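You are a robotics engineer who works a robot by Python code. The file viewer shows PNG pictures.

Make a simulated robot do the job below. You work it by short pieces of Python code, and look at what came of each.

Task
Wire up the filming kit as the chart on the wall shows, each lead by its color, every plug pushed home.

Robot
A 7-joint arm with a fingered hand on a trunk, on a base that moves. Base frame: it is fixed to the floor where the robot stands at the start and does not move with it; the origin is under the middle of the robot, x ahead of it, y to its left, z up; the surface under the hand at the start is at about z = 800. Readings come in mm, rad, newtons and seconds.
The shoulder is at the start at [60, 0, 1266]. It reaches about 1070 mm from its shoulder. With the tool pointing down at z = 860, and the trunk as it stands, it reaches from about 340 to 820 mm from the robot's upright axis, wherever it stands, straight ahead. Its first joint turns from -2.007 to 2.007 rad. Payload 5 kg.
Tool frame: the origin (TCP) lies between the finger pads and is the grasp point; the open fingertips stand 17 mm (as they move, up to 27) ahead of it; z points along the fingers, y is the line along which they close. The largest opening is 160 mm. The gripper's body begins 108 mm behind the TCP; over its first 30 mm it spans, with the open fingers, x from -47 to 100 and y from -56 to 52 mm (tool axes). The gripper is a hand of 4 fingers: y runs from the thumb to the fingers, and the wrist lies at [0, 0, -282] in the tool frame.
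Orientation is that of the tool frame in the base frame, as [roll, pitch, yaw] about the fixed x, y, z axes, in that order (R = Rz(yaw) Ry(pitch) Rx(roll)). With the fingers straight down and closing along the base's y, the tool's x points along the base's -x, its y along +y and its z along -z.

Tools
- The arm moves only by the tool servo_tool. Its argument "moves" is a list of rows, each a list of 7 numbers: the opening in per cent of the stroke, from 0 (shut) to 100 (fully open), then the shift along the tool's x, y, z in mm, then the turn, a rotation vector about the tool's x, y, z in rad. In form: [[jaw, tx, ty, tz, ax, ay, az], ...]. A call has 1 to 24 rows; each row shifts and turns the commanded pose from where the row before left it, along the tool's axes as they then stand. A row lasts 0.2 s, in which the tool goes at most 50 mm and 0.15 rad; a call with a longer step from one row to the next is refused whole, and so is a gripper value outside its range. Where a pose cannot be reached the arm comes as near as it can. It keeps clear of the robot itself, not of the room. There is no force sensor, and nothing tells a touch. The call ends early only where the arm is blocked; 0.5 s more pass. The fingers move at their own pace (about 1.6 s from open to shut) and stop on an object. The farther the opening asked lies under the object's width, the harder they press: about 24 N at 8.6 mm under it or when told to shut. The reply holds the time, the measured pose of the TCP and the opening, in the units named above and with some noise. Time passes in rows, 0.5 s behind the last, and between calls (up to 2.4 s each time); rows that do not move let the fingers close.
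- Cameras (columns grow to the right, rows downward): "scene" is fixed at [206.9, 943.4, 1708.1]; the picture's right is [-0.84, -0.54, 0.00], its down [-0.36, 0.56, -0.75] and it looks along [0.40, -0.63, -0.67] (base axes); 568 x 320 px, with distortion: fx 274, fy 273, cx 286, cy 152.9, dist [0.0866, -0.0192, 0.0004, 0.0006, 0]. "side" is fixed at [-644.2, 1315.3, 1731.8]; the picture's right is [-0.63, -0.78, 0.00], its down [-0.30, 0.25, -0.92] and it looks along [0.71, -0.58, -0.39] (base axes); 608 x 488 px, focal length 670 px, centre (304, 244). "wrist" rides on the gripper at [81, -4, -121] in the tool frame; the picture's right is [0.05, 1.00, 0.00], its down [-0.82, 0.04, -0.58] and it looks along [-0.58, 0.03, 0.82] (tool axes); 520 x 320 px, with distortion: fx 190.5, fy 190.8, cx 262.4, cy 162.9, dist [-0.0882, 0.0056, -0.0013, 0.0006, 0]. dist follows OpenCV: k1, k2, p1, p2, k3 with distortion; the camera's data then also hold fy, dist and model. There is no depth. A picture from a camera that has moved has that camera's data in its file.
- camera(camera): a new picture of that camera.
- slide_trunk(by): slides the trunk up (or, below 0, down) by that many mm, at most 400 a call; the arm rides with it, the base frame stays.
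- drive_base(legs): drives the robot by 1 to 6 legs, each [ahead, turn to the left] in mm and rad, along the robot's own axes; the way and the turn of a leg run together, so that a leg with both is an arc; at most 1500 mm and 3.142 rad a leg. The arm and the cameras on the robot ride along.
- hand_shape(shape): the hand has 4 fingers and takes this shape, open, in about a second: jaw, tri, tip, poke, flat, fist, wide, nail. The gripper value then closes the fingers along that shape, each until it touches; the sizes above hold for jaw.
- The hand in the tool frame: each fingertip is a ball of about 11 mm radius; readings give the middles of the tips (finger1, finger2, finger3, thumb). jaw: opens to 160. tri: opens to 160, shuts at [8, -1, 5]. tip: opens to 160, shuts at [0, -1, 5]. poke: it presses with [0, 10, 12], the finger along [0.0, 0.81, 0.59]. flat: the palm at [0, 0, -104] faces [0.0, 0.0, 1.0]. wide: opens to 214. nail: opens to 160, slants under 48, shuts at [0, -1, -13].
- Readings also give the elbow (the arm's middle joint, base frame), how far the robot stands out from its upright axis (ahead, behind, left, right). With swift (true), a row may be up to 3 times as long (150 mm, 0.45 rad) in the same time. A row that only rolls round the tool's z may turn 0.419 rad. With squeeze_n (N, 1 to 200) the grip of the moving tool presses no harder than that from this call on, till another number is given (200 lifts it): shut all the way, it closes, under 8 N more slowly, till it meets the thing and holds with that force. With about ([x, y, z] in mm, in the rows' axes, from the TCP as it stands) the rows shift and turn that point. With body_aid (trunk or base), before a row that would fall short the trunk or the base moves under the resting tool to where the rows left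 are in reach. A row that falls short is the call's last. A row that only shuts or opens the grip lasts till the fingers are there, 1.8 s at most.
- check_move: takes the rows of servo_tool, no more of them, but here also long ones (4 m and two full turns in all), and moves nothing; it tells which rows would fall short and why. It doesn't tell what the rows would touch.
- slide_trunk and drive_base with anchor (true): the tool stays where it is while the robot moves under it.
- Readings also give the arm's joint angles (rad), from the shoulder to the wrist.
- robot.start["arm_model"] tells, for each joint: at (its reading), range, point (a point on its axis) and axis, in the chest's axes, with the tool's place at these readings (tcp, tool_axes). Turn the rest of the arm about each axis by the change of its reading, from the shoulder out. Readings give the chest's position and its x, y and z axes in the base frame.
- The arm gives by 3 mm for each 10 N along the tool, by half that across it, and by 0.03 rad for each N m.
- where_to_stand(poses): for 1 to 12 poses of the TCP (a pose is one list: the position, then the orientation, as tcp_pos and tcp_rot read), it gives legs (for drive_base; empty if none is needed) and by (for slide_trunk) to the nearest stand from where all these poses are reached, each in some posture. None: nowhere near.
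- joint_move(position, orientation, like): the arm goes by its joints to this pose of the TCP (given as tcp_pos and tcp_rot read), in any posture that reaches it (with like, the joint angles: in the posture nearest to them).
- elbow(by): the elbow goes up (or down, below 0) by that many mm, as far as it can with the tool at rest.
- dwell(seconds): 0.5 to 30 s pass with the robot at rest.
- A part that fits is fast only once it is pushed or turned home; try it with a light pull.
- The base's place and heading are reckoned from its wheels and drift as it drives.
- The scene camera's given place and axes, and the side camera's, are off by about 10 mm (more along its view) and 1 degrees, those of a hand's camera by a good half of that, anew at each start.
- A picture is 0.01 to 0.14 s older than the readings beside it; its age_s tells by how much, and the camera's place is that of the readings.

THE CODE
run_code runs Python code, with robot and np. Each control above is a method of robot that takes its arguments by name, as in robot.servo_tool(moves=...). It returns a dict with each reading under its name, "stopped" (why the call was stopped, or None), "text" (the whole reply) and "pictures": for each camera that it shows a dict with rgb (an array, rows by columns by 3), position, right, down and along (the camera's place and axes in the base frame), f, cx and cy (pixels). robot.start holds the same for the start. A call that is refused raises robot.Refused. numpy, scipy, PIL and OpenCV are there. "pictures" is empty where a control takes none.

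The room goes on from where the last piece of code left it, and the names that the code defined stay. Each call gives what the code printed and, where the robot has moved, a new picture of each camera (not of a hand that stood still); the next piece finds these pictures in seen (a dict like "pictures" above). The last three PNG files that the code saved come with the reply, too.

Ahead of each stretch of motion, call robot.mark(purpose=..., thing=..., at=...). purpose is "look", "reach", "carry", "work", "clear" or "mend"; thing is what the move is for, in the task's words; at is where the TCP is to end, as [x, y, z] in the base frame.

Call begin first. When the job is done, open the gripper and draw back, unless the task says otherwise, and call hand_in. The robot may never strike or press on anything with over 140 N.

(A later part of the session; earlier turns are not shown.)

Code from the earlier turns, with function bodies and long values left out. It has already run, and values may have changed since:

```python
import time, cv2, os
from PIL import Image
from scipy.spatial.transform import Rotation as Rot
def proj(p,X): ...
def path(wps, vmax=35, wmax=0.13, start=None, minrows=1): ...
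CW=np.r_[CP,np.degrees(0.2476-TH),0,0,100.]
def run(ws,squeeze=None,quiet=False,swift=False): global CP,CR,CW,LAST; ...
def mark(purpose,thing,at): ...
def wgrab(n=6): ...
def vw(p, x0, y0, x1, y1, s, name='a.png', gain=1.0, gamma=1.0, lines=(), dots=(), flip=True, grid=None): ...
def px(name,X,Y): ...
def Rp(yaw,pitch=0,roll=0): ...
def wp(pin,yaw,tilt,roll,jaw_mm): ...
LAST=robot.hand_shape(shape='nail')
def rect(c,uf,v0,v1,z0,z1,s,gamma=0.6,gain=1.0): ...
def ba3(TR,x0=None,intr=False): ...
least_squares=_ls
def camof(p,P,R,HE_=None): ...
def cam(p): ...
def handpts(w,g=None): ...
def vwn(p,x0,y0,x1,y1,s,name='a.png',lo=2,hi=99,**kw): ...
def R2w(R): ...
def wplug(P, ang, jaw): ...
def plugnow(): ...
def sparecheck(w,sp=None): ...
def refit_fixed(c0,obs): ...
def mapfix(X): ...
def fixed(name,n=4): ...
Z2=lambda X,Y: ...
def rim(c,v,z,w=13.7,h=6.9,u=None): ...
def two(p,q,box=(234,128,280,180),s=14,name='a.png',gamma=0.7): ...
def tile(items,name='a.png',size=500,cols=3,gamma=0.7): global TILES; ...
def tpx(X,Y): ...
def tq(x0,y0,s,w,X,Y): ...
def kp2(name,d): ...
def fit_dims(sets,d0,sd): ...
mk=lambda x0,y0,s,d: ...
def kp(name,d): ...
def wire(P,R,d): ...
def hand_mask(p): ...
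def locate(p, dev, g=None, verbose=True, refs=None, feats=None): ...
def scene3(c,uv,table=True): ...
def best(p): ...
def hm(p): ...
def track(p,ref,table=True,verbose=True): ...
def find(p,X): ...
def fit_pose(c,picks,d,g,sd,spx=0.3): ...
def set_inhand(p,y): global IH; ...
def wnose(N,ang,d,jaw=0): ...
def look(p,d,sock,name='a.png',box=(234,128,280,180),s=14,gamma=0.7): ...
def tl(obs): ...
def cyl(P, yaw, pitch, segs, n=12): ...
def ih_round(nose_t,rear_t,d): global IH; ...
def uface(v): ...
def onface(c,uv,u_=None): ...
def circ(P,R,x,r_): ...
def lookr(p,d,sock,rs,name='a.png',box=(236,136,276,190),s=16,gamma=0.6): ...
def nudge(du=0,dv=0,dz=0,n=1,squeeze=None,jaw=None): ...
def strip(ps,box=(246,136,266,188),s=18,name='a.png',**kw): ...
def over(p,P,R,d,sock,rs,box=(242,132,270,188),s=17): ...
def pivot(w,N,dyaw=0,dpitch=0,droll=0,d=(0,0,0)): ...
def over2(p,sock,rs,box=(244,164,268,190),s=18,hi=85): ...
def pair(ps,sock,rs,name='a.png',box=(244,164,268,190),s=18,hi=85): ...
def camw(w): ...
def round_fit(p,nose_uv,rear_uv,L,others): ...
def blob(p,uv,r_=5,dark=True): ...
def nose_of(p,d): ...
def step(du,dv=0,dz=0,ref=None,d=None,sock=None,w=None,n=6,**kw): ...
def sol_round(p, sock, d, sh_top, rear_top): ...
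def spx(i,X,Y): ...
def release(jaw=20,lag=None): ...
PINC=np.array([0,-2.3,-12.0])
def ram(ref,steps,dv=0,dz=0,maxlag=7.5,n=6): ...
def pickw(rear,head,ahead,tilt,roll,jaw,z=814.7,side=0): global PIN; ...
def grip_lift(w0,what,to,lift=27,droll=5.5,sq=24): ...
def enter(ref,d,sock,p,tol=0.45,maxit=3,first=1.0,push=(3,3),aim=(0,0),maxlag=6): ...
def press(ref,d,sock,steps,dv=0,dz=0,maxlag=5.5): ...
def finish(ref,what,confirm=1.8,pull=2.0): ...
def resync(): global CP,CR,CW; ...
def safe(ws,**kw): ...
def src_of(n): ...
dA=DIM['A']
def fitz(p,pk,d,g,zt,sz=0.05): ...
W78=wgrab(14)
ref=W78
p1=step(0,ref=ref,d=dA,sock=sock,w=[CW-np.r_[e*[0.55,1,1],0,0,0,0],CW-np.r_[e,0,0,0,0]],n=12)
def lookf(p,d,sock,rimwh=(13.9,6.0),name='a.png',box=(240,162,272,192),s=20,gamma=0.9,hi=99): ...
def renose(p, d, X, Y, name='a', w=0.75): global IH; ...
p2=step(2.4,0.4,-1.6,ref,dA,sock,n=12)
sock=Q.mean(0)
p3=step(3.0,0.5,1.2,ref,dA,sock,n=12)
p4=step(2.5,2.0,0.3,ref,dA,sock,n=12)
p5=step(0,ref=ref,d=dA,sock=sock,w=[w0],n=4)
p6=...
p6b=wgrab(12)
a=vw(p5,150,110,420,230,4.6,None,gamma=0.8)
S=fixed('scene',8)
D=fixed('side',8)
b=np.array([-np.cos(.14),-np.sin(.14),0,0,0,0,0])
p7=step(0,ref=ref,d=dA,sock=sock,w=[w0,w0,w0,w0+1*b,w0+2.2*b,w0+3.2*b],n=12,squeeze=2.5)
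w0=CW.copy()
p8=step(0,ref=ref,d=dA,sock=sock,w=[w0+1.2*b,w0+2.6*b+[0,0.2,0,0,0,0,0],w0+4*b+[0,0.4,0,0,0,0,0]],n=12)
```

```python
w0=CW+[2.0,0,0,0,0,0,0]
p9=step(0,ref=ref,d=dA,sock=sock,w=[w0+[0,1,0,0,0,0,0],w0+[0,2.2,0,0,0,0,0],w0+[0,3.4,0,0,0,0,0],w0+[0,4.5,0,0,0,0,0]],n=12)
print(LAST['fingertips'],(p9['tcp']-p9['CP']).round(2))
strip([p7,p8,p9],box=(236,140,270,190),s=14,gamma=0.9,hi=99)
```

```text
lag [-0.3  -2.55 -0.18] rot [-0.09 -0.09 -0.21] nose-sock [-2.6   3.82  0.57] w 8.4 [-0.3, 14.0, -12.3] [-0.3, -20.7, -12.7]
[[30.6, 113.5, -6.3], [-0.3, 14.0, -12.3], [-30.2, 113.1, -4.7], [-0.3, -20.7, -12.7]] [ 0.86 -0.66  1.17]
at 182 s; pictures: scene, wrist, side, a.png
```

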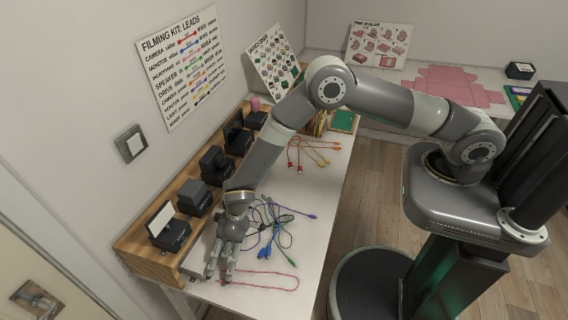

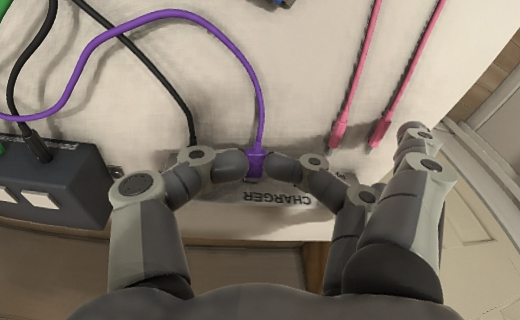

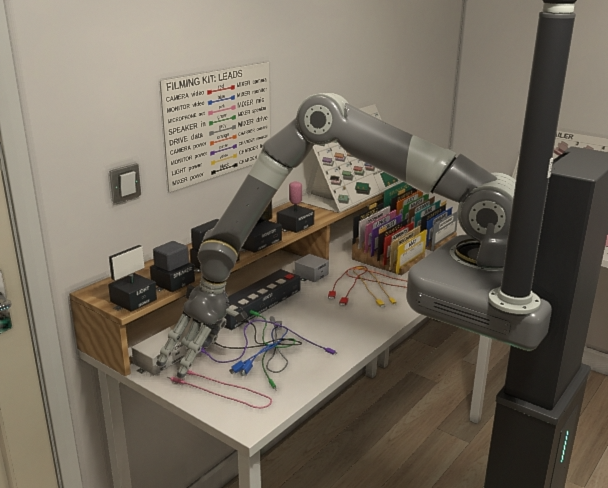

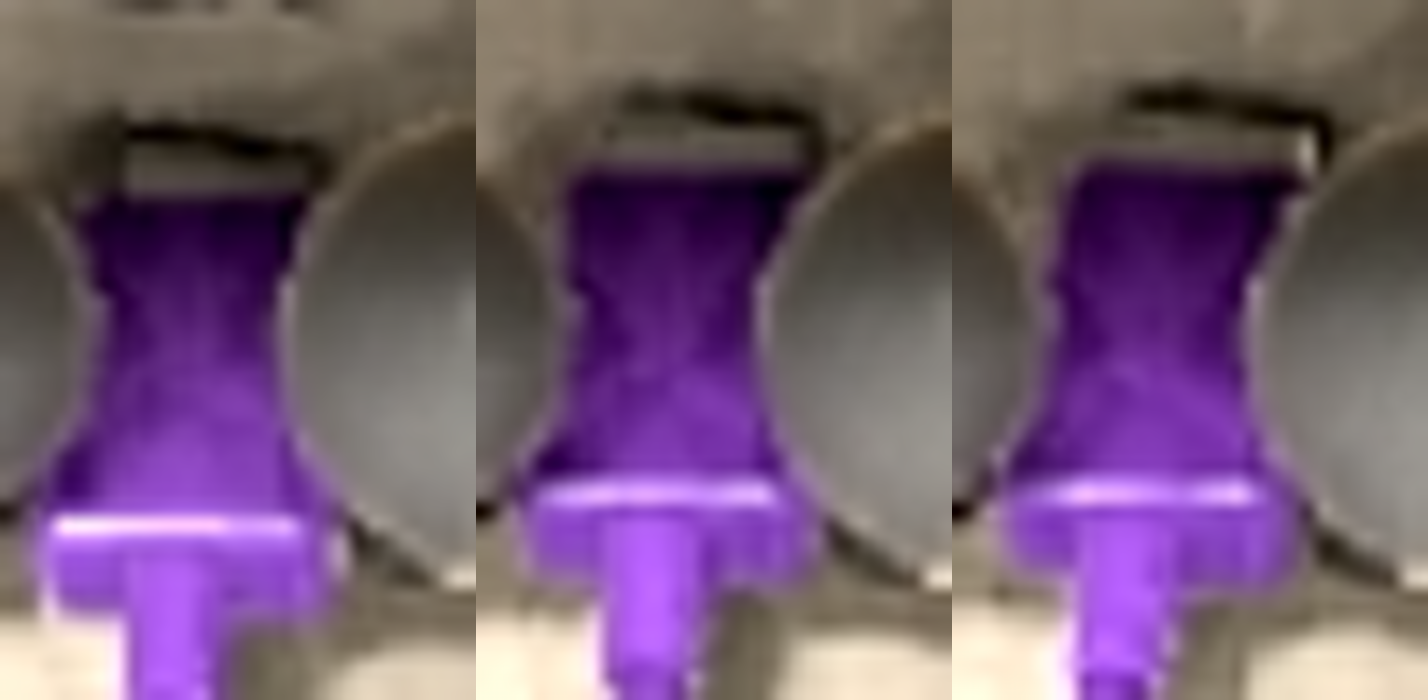

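```python
w0=CW+[0.3,1.5,0,0,0,0,0]
run([w0],quiet=True)
w1=w0+[0,-1.2,0,0.6,0,0,0]
p10=step(0,ref=ref,d=dA,sock=sock,w=[w0,w0,w1,w1+[1.5,0,0,0,0,0,0],w1+[3,0,0,0,0,0,0],w1+[4.5,0,0,0,0,0,0]],n=12,squeeze=24)
print(LAST['fingertips'],(p10['tcp']-p10['CP']).round(2),p10['TP']-p9['TP'])
strip([p8,p9,p10],box=(236,140,270,190),s=14,gamma=0.9,hi=99)
```

```text
lag [-2.74 -3.43 -0.92] rot [-0.26 -0.12 -0.55] nose-sock [-0.25  3.37 -0.16] w 6.5 [0.1, 13.2, -11.8] [-0.3, -20.7, -12.7]
[[29.8, 94.9, 3.9], [0.1, 13.2, -11.8], [-30.1, 94.6, 4.1], [-0.3, -20.7, -12.7]] [-3.01 -1.79  0.97] [ 2.358 -0.574 -0.741]
at 184 s; pictures: scene, wrist, side, a.png
```

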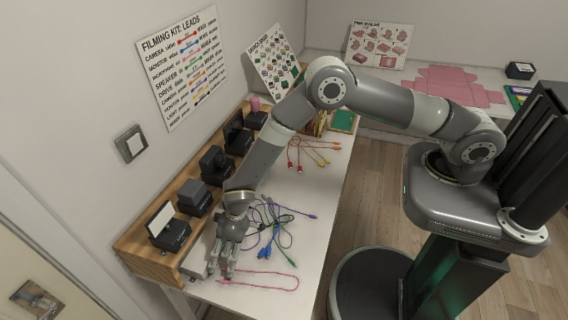

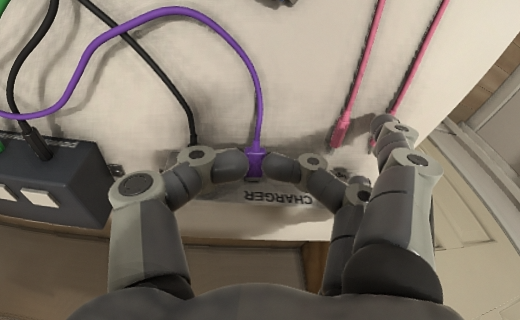

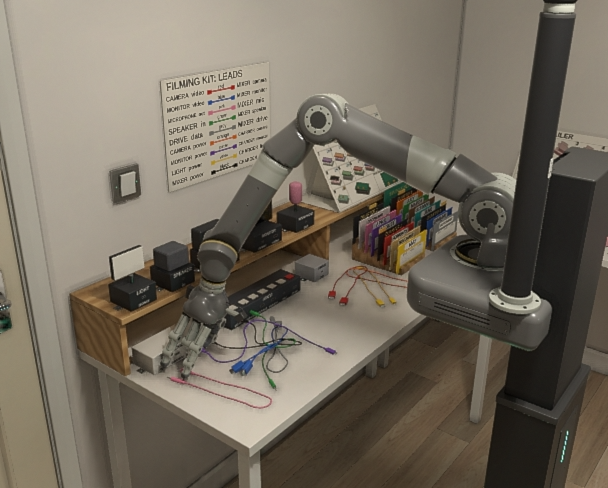

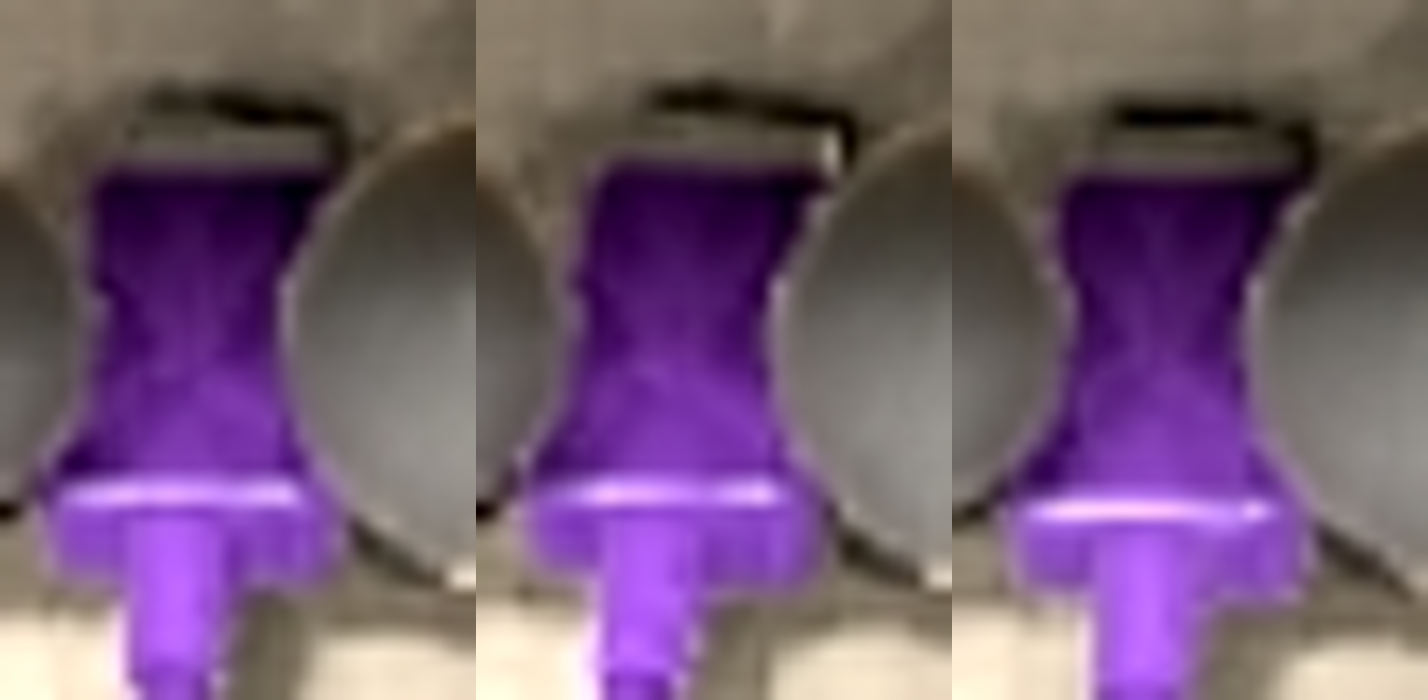

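```python
w0=CW.copy()
p11=step(0,ref=ref,d=dA,sock=sock,w=[w0+[1.5,-1.0,0.3,0,0,0,0],w0+[3.2,-1.8,0.6,0,0,0,0]],n=12)
print(LAST['fingertips'],(p11['tcp']-p11['CP']).round(2),p11['TP']-p10['TP'])
strip([p4,p10,p11],box=(236,140,270,190),s=14,gamma=0.9,hi=99)
```

```text
lag [-5.14 -2.67 -0.93] rot [-0.35 -0.11 -0.53] nose-sock [0.55 2.34 0.42] w 6.0 [0.1, 13.2, -11.8] [0.0, -19.0, -12.8]
[[29.4, 94.0, 5.0], [0.1, 13.2, -11.8], [-29.2, 94.5, 3.8], [0.0, -19.0, -12.8]] [-4.93 -1.12  0.17] [ 0.802 -1.04   0.592]
at 185 s; pictures: scene, wrist, side, a.png
```

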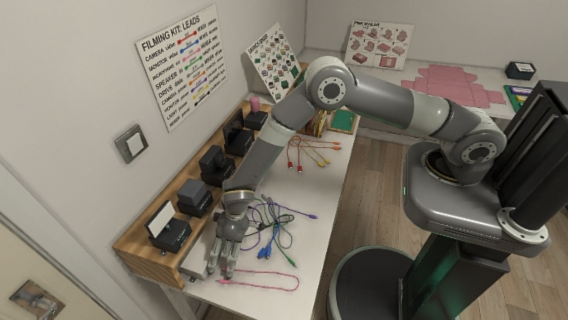

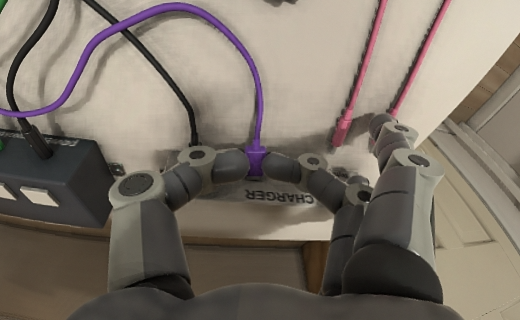

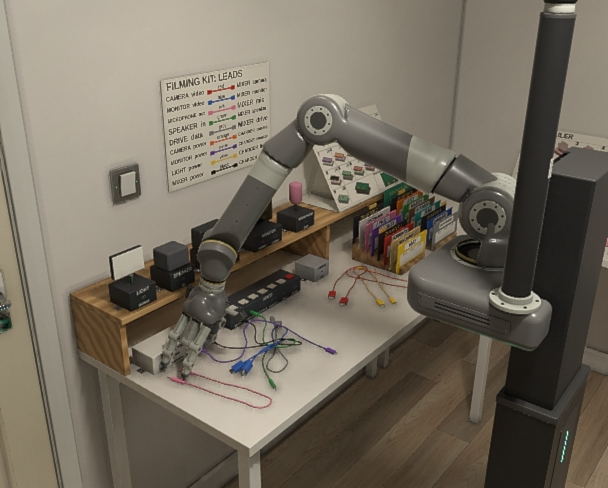

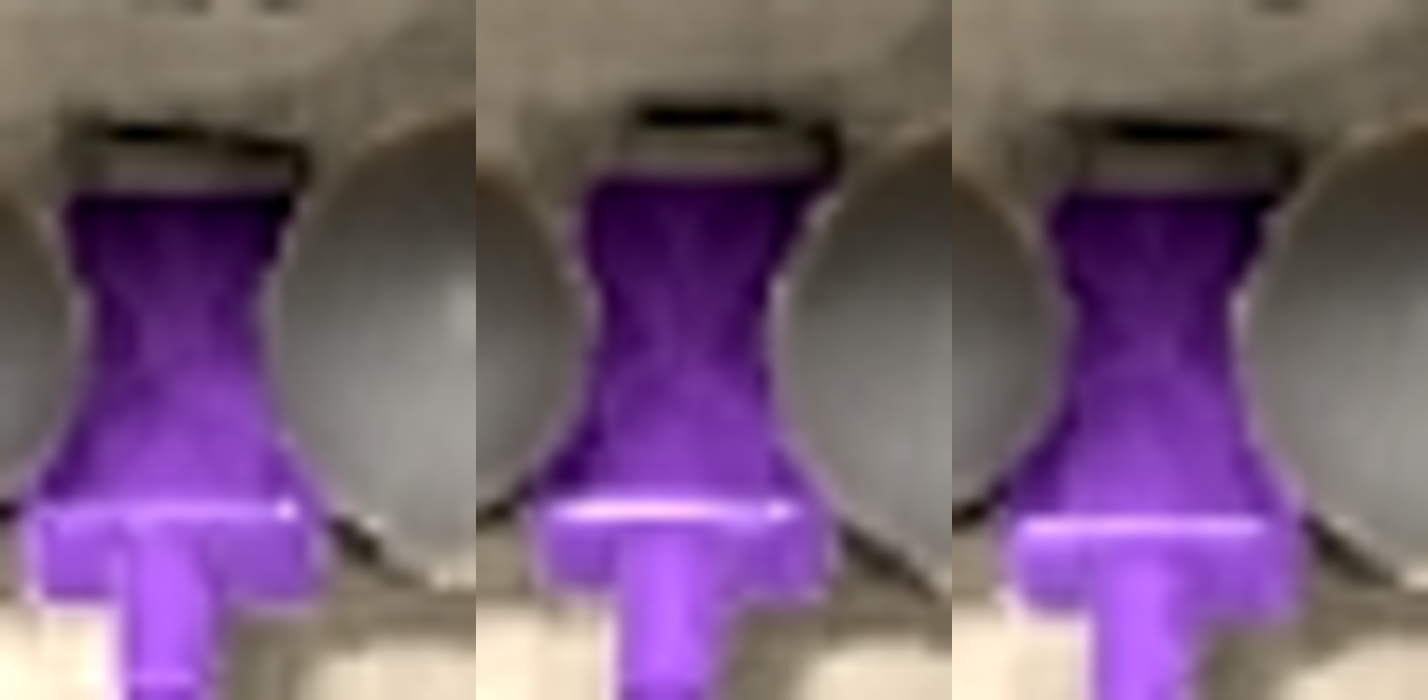

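```python
w0=CW+[-4.7,-1.6,0,0,0,0,0]; w1=w0.copy(); w1[6]=14/1.6
p12=step(0,ref=ref,d=dA,sock=sock,w=[CW+[-2.5,-1,0,0,0,0,0],w0,w1],n=12)
print(LAST['fingertips'],(p12['tcp']-p12['CP']).round(2))
strip([p11,p12],box=(232,136,276,192),s=16,gamma=0.9,hi=99)
```

```text
lag [-0.03  0.59  0.1 ] rot [-0.06 -0.01  0.04] nose-sock [0.96 4.23 1.42] w 14.9 [0.2, 16.9, -11.3] [0.3, -22.6, -14.2]
[[30.4, 96.1, 3.7], [0.2, 16.9, -11.3], [-29.7, 96.2, 4.1], [0.3, -22.6, -14.2]] [1.11 1.4  1.87]
at 187 s; pictures: scene, wrist, side, a.png
```

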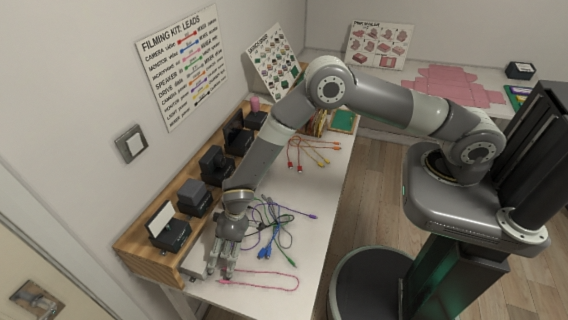

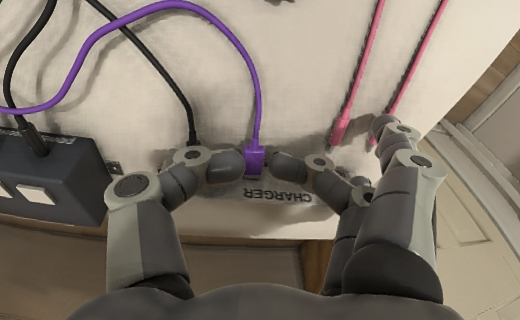

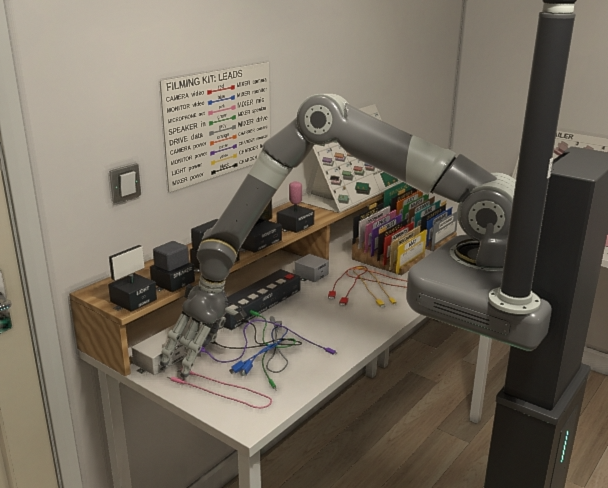

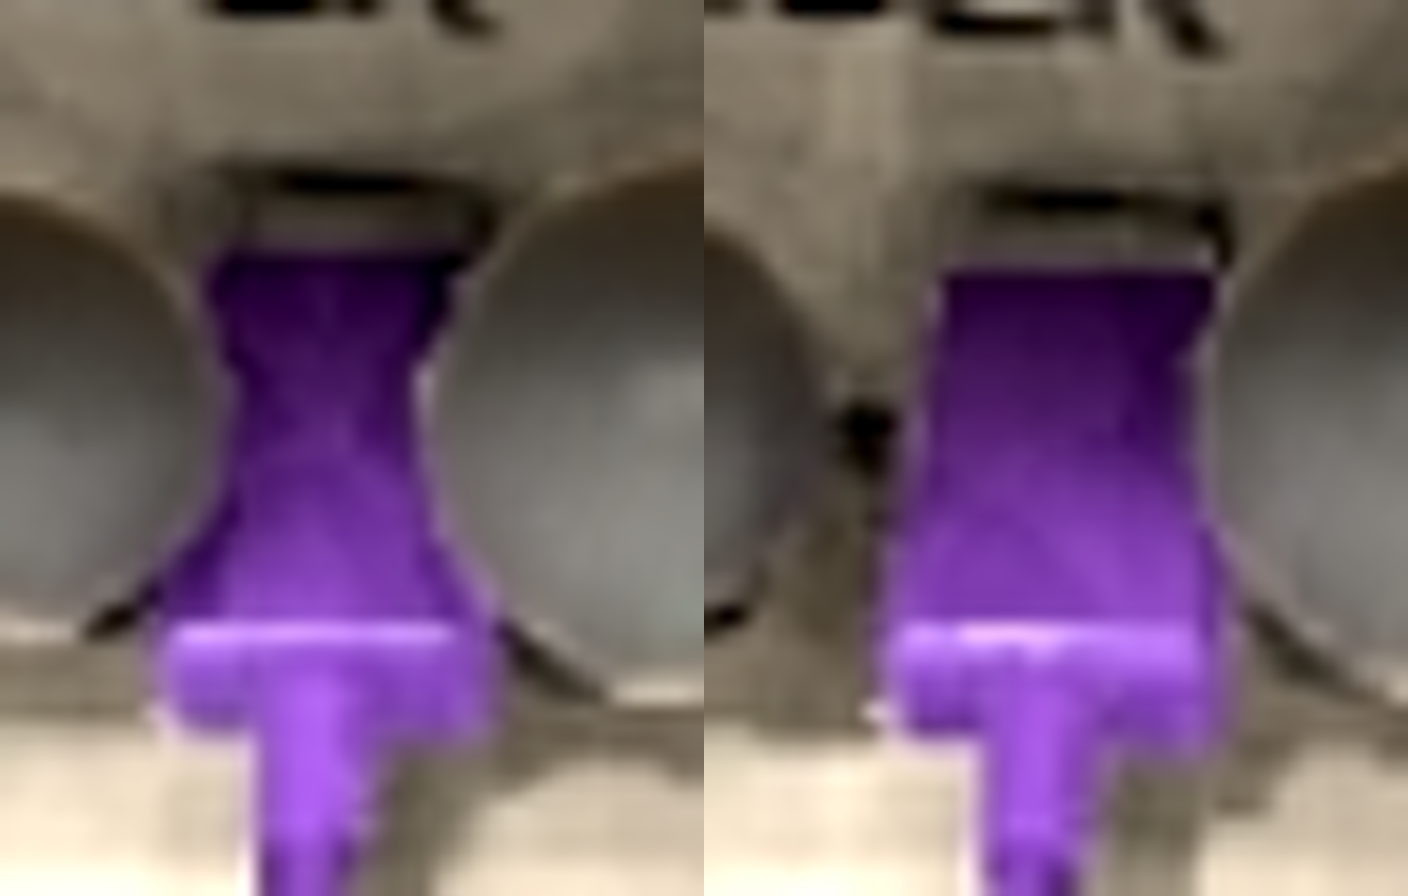

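```python
def fit_in(p,pk,d,sock,s0=7,sd=(2,6,6,2),yaw0=0):
    # plug whose axis passes through the socket's mouth: unknown gap s, yaw, pitch, roll
    c=best(p)
    def pose(y): R=Rp(*y[1:4]); return sock+[0,y[4],y[5]]-R@[y[0],0,0],R
    g=np.array([s0,yaw0,0,0,0,0,0.]); sg=np.r_[sd,0.35,0.35,0.5]
    def f(y):
        P,R=pose(y); dd=d.copy(); dd[1]+=y[6]
        return np.r_[(y-g)/sg,np.concatenate([(proj(c,P+R@kp(k,dd))-uv)/0.3 for k,uv in pk.items()])]
    o=least_squares(f,g); P,R=pose(o.x); print('gap %.1f yaw %.1f pitch %.1f roll %.1f'%tuple(o.x[:4]),o.x[4:].round(2),'cost %.1f'%o.cost,'rear',(P-R@[d[0],0,0]).round(1)); return P,R
pk={k:px('a',x-704,y_) for k,(x,y_) in dict(flt=(940,268),frt=(1222,270),rlt=(884,628),rrt=(1228,630),rlb=(888,738),rrb=(1224,752)).items()}
P12,R12=fit_in(p12,pk,dA,sock,yaw0=6)
c=best(p12); vwn(p12,232,126,276,192,14,'a.png',gamma=0.9,lines=[(proj(c,l),(0,255,0)) for l in wire(P12,R12,dA)]+[(rim(c,sock[1],sock[2],13.9,6,u=sock[0]),(255,0,0))]);
print(p12['TP'],[ (p12['TP']+p12['TR']@t).round(1) for t in p12['tips']])
```

```text
gap 7.6 yaw 9.1 pitch 0.7 roll 0.1 [ 0.54  0.21 -0.07] cost 9.6 rear [740.3 460.9 824.8]
[749.312 468.043 823.03 ] [array([701.9, 557.1, 821.6]), array([743.8, 483.1, 835.5]), array([759.9, 567.7, 833.4]), array([750.8, 444.2, 834.9])]
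at 187 s; pictures: a.png
```

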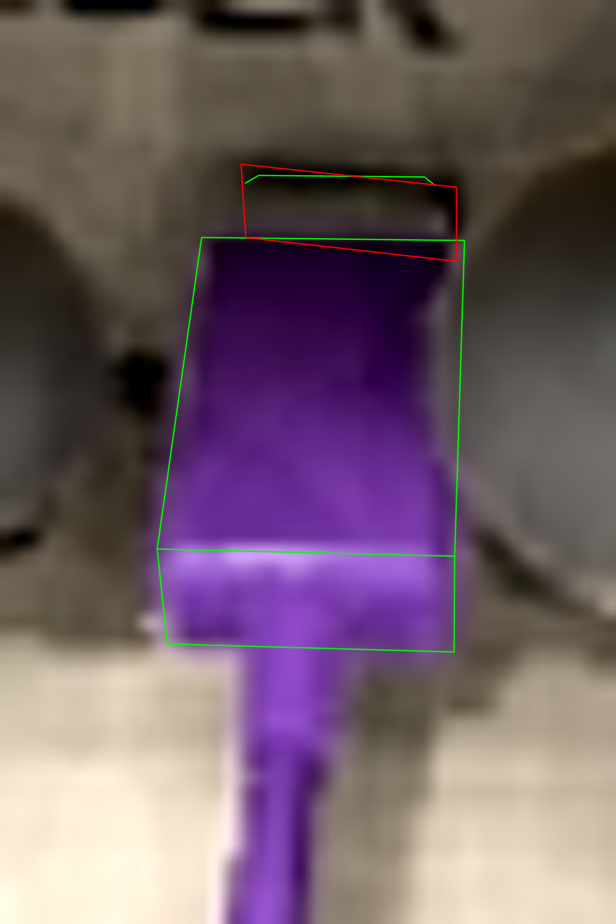

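```python
PIN=PINC.copy()
rear=P12-R12@[dA[0],0,0]; ax=R12[:,0]
pin0=p12['TP']+p12['TR']@PIN; print(pin0.round(1))
wa=wp(rear+5*ax+[0,0,10.3],11,11.5,4.8,19)
wb=wp(rear-11.8*ax+[0,0,8.5],8,10.5,3.5,19)
wc=wp(rear-12*ax+[0,0,5.5],6,10,3,17); wd=wc.copy(); wd[6]=0
mark('work','purple plug into CHARGER monitor',wc+[10,5,0,0,0,0,0])
run(path([wa,wb,wc],vmax=7),quiet=True)
p13=step(0,ref=ref,d=dA,sock=sock,w=[wd],n=12,squeeze=6)
print(LAST['fingertips'],[ (p13['TP']+p13['TR']@t).round(1) for t in p13['tips']])
c=best(p13); a=vwn(p13,222,136,290,204,10,'a.png',gamma=0.9); b=vwn(p13,222,136,290,204,10,None,gamma=0.9,lines=[(proj(c,l),(0,255,0)) for l in wire(P12,R12,dA)]+[(rim(c,sock[1],sock[2],13.9,6,u=sock[0]),(255,0,0))]); Image.fromarray(np.hstack([a,b])).save('a.png')
```

```text
[747.6 464.3 834.5]
lag [0.8  0.52 0.21] rot [ 0.1  -0.27  0.37] nose-sock [-17.18  -3.15  -3.49] w 0.0 [-0.3, 8.3, -11.1] [0.1, -12.8, -13.3]
[[30.6, 118.8, -9.8], [-0.3, 8.3, -11.1], [-30.1, 118.8, -10.3], [0.1, -12.8, -13.3]] [array([686.2, 576.8, 829.2]), array([728.5, 470.1, 830.1]), array([745.5, 582.8, 840.5]), array([730.1, 449. , 831. ])]
at 189 s; pictures: scene, wrist, side, a.png
```

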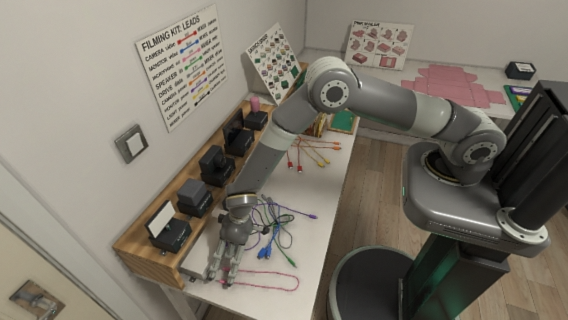

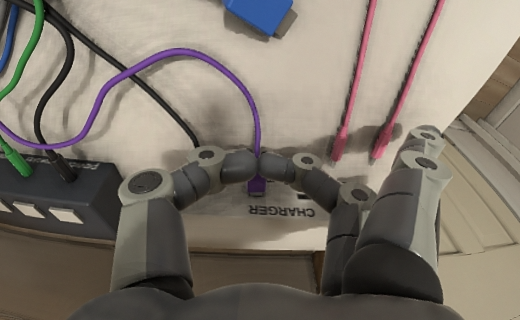

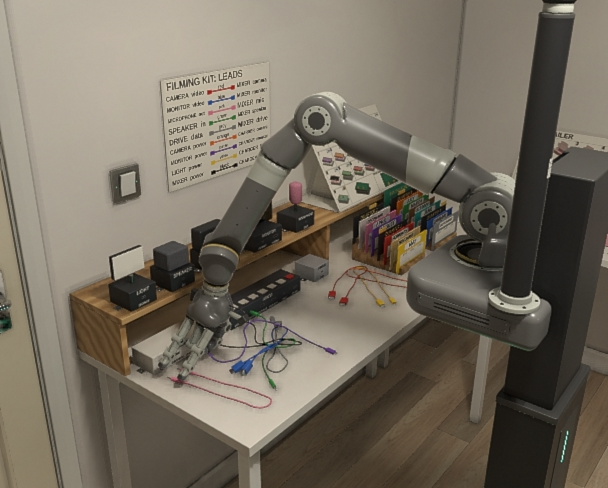

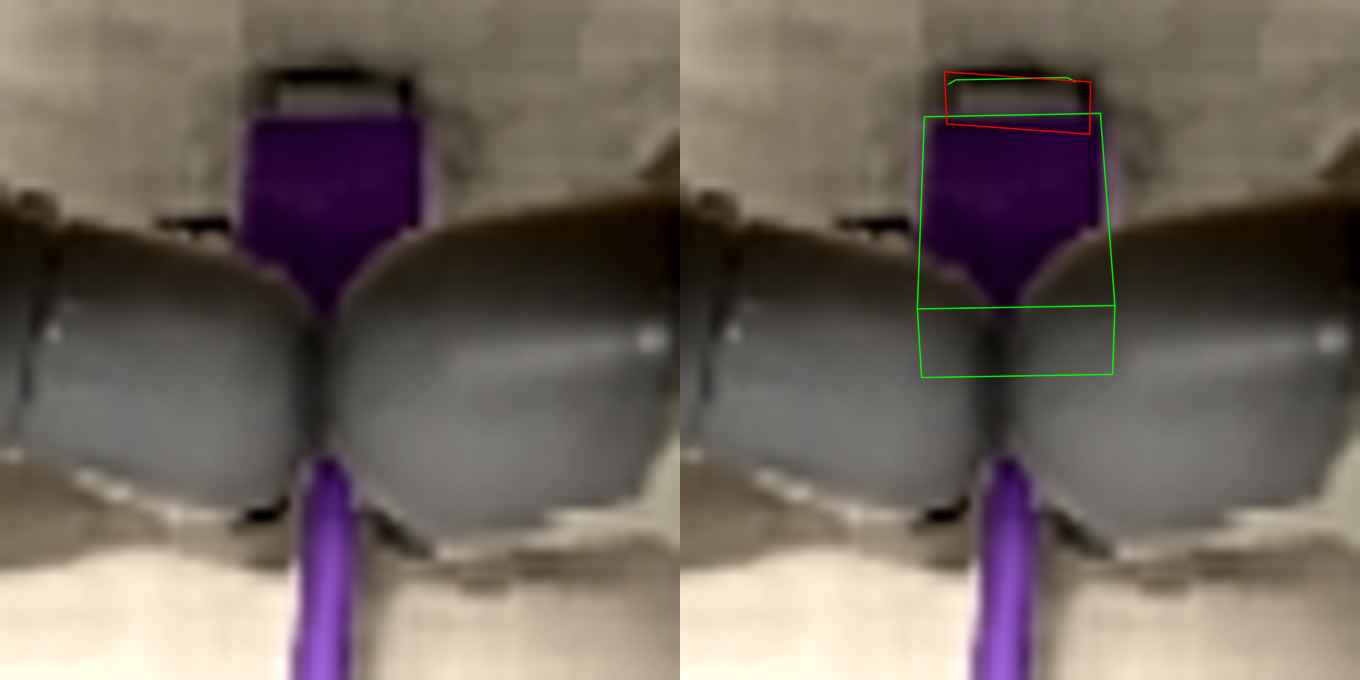

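```python
def showp(p,P,R,d,sock,box=(230,156,282,204),s=12,name='a.png',wh=(13.9,6),hi=99,gamma=0.9):
    c=best(p); a=vwn(p,*box,s,name,gamma=gamma,hi=hi); b=vwn(p,*box,s,None,gamma=gamma,hi=hi,lines=[(proj(c,l),(0,255,0)) for l in wire(P,R,d)]+[(rim(c,sock[1],sock[2],*wh,u=sock[0]),(255,0,0))]); Image.fromarray(np.hstack([a,b])).save(name)
w0=CW.copy(); o=lambda u,v,z=0: w0+[u,v,z,0,0,0,0]
p14=step(0,ref=ref,d=dA,sock=sock,w=[o(2.2,0.3),o(2.6,2.2),o(2.8,4.2),o(2.9,5.8)],n=12)
print([ (p14['TP']+p14['TR']@t).round(1) for t in p14['tips'][[1,3]]])
showp(p14,sock-[7.4,0,0],np.eye(3),dA,sock)
```

```text
lag [ 0.56 -1.   -0.04] rot [ 0.08 -0.27  0.28] nose-sock [-14.52   1.09  -3.74] w 0.0 [-0.3, 7.3, -12.5] [-0.2, -12.0, -13.9]
[array([731.1, 473.3, 831.1]), array([732.8, 454.1, 831.5])]
at 191 s; pictures: scene, wrist, side, a.png
```

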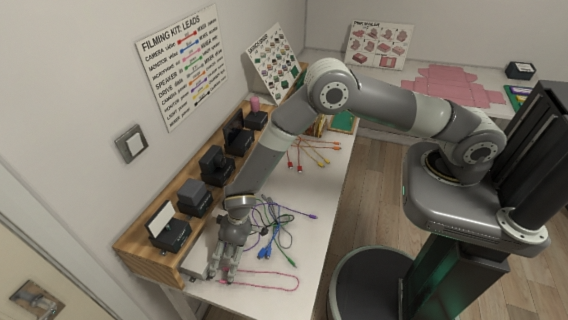

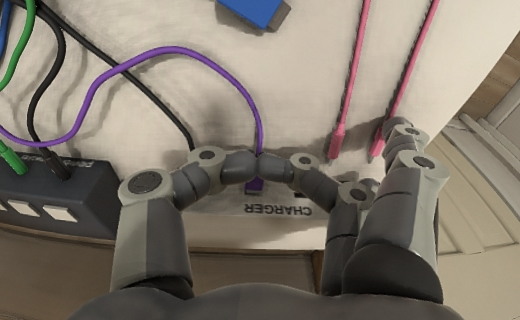

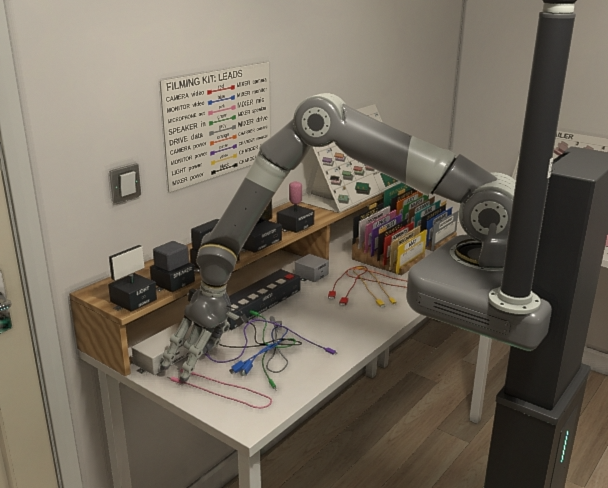

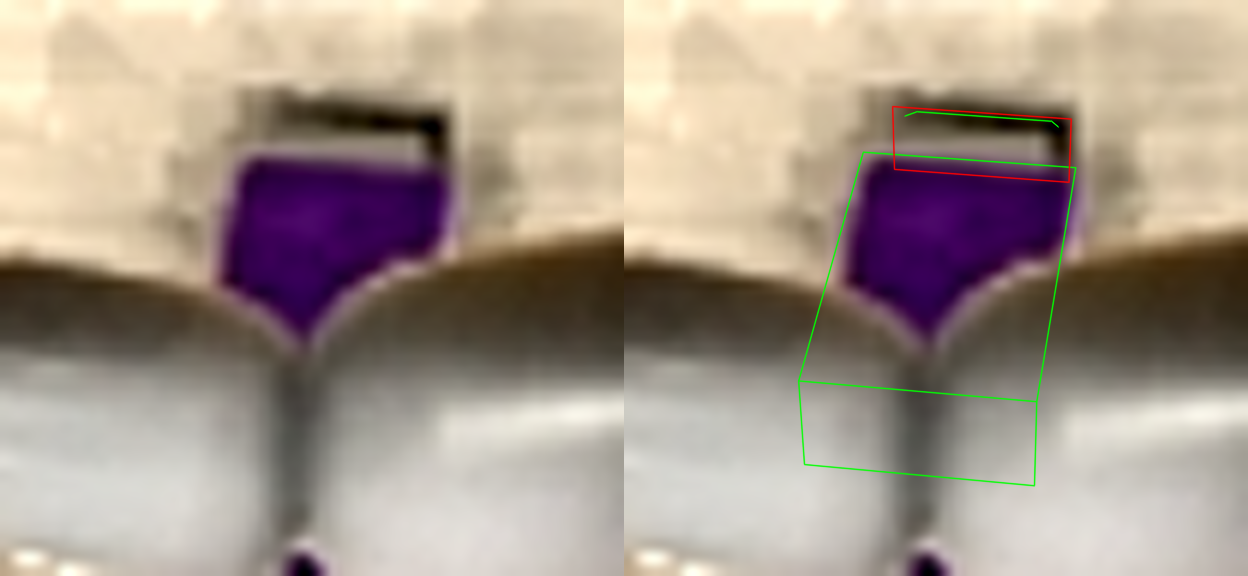

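```python
print(LAST['fingertips'])
w0=CW.copy()
p15=step(0,ref=ref,d=dA,sock=sock,w=[o(1.5,0.6),o(3.5,0.8)],n=12)
print([ (p15['TP']+p15['TR']@t).round(1) for t in p15['tips']])
showp(p15,sock-[6,0,0],np.eye(3),dA,sock)
```

```text
[[29.2, 103.3, 0.2], [-0.3, 7.3, -12.5], [-30.0, 102.6, 0.8], [-0.2, -12.0, -13.9]]
lag [-2.65 -1.63 -0.68] rot [-0.02 -0.14  0.04] nose-sock [-14.22   1.16  -4.44] w 0.0 [-0.3, 7.3, -12.5] [-0.2, -12.0, -13.9]
[array([693.9, 566.9, 816.4]), array([731.4, 473.5, 830.5]), array([752.6, 573.7, 828.6]), array([733.1, 454.3, 830.8])]
at 191 s; pictures: scene, wrist, side, a.png
```

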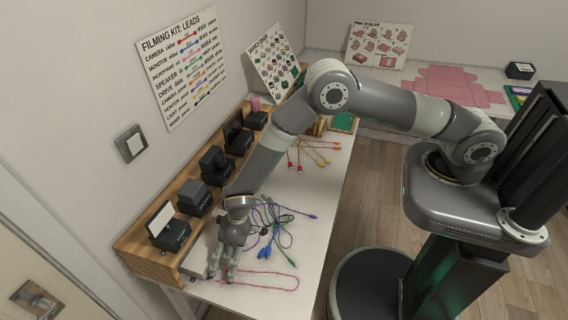

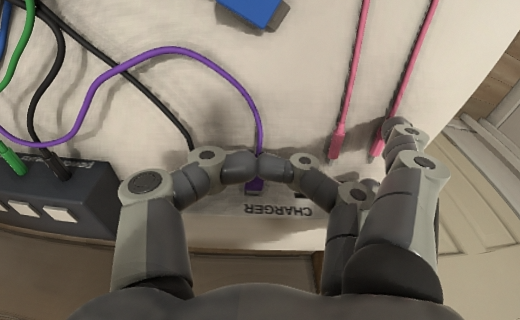

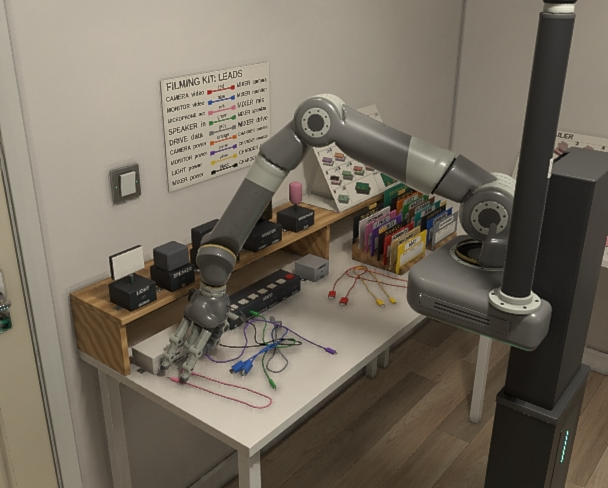

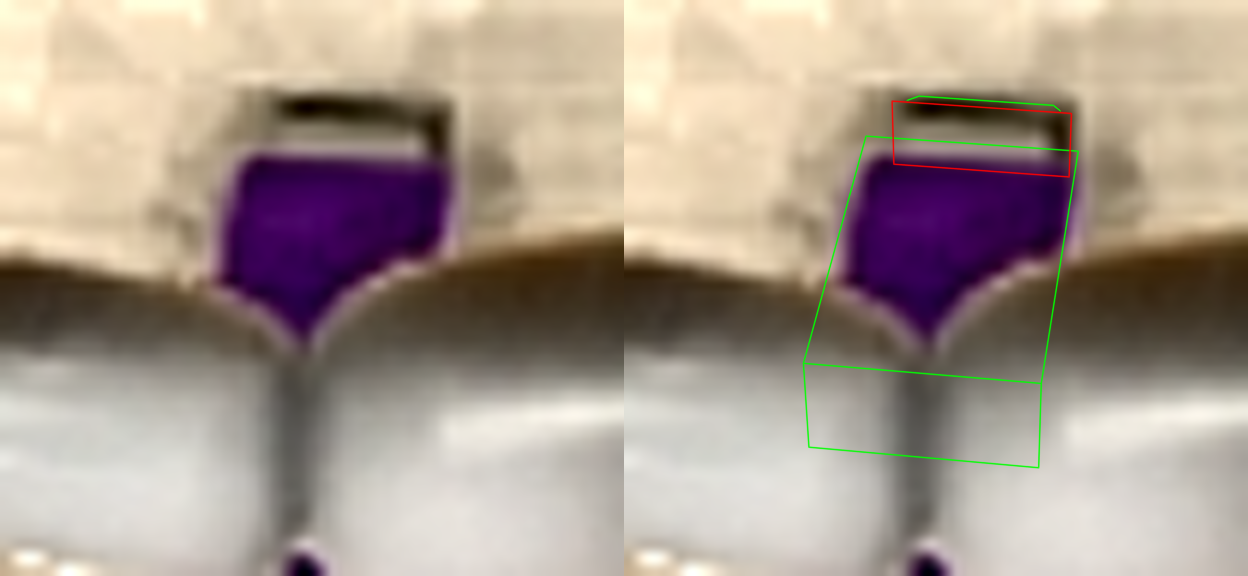

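```python
w0=CW.copy()
p16=step(0,ref=ref,d=dA,sock=sock,w=[o(0.3,0,1.5),o(1.5,0,2.6),o(3.2,0,2.6)],n=12)
print([ (p16['TP']+p16['TR']@t).round(1) for t in p16['tips']])
showp(p16,sock-[6,0,0],np.eye(3),dA,sock)
```

```text
lag [-5.63 -1.89 -1.83] rot [-0.05  0.01 -0.03] nose-sock [-14.     0.86  -3.06] w 0.0 [-0.3, 7.3, -12.5] [-0.2, -12.0, -13.9]
[array([694.2, 566.7, 817.9]), array([731.7, 473.3, 831.9]), array([753. , 573.4, 829.9]), array([733.3, 454. , 832.3])]
at 192 s; pictures: scene, wrist, side, a.png
```

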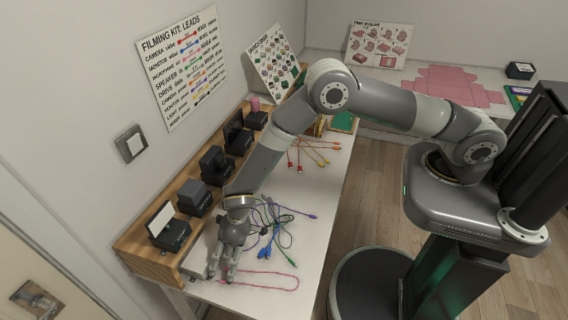

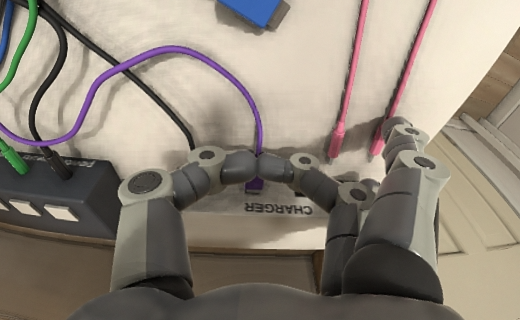

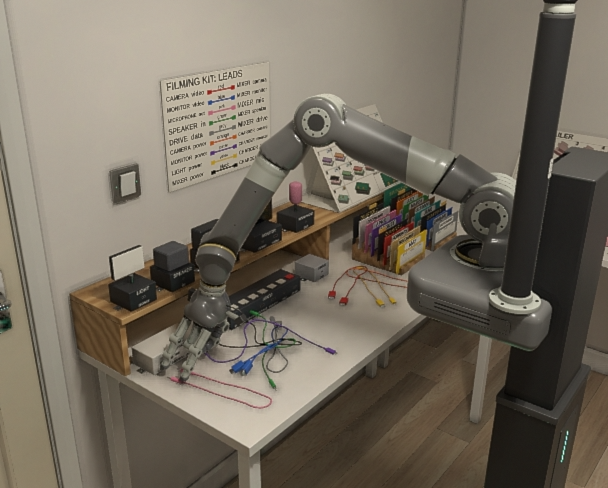

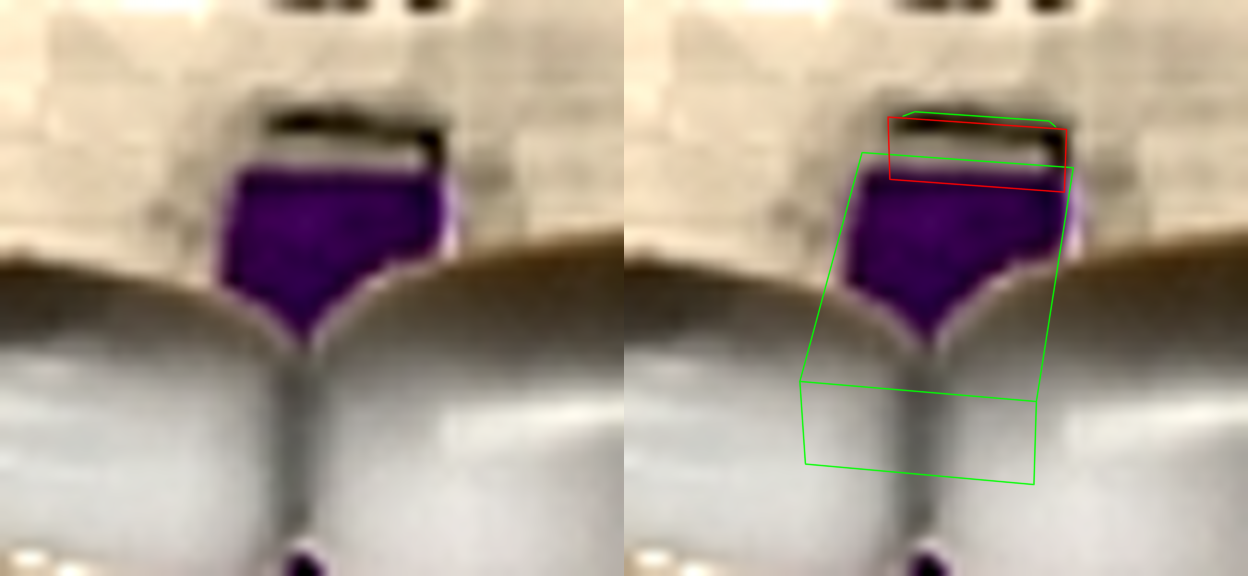

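```python
rows=[]
for p in (W78,p1,p3,p9,p12,p13,p14,p16):
    c=best(p); a=rect(c,sock[0],sock[1]-14,sock[1]+14,sock[2]-8,sock[2]+7,12,gamma=1.0).astype(float); a=np.clip(a/np.percentile(a,97)*240,0,255).astype(np.uint8).copy()
    for dv_ in (-6,6): cv2.line(a,(int((14-dv_)*12),0),(int((14-dv_)*12),25),(255,0,0),1)
    rows.append(a)
Image.fromarray(np.vstack([np.hstack(rows[:4]),np.hstack(rows[4:])])).save('a.png')
c=best(W78); a=rect(c,sock[0],sock[1]-10,sock[1]+10,sock[2]-6,sock[2]+6,40,gamma=0.5,gain=2.0); Image.fromarray(a).save('b.png')
print(np.round(W78['img'][178:192,243:264].mean(2)[::-1,::-1]).astype(int))
```

```text
[[81 84 84 77 77 77 77 77 76 74 79 81 81 81 82 78 77 77 78 79 80]
 [77 77 78 77 78 79 79 78 78 77 77 80 82 82 75 76 76 76 76 76 76]
 [80 78 76 76 79 80 79 79 79 79 78 79 81 82 74 77 77 76 75 75 74]
 [84 82 75 64 60 60 62 64 65 67 69 69 72 74 71 73 73 74 75 75 75]
 [87 84 72 46 30 31 36 39 41 43 48 50 51 53 56 59 61 66 74 77 76]
 [86 82 67 43 28 25 26 27 27 28 27 25 23 22 26 27 35 52 70 78 78]
 [78 76 67 44 24 19 20 21 17 18 22 23 23 22 23 27 36 51 66 74 77]
 [80 76 67 43 21 15 16 17 16 17 21 23 22 22 23 29 36 51 66 70 74]
 [80 78 72 55 42 35 32 32 30 30 30 29 26 24 26 28 35 52 69 70 74]
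 [78 79 78 69 67 60 54 52 49 50 49 46 42 40 41 41 43 54 70 74 78]
 [73 78 80 74 75 70 65 64 63 69 70 69 67 67 67 65 60 62 68 75 79]
 [64 66 67 65 65 64 64 65 63 66 67 69 69 69 68 67 64 63 65 68 72]
 [69 68 65 65 62 61 62 62 62 63 62 62 63 64 64 67 66 66 67 70 69]
 [70 66 64 64 62 63 62 63 64 64 62 62 62 60 59 66 68 69 68 65 54]]
at 192 s; pictures: a.png, b.png
```

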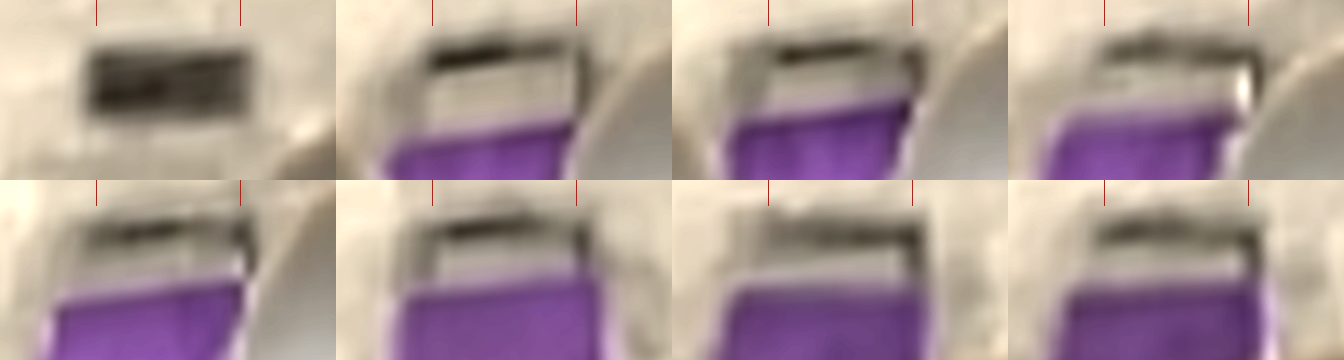

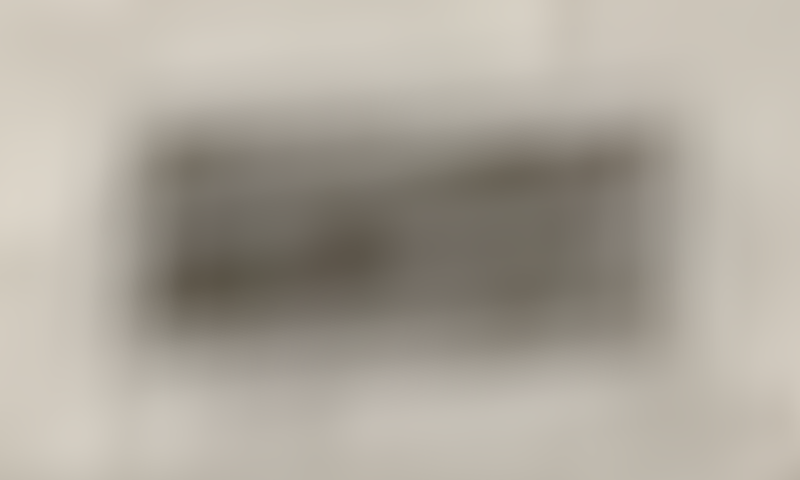

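```python
w0=CW.copy()
p17=step(0,ref=ref,d=dA,sock=sock,w=[o(-2.5,-0.3,0),o(-4.3,0,0.2),o(-4.3,1.2,0.9),o(-4.3,2.0,1.4)],n=12)
print([ (p17['TP']+p17['TR']@t).round(1) for t in p17['tips']])
showp(p17,sock-[7,0,0],np.eye(3),dA,sock)
```

```text
lag [-1.91 -1.38 -0.95] rot [-0.07 -0.08  0.01] nose-sock [-14.57   3.39  -0.74] w 0.0 [-0.4, 7.1, -12.4] [-0.2, -12.0, -13.9]
[array([693.6, 569.1, 820.1]), array([731.2, 475.6, 834.1]), array([752.3, 575.9, 832.2]), array([732.7, 456.5, 834.6])]
at 193 s; pictures: scene, wrist, side, a.png
```

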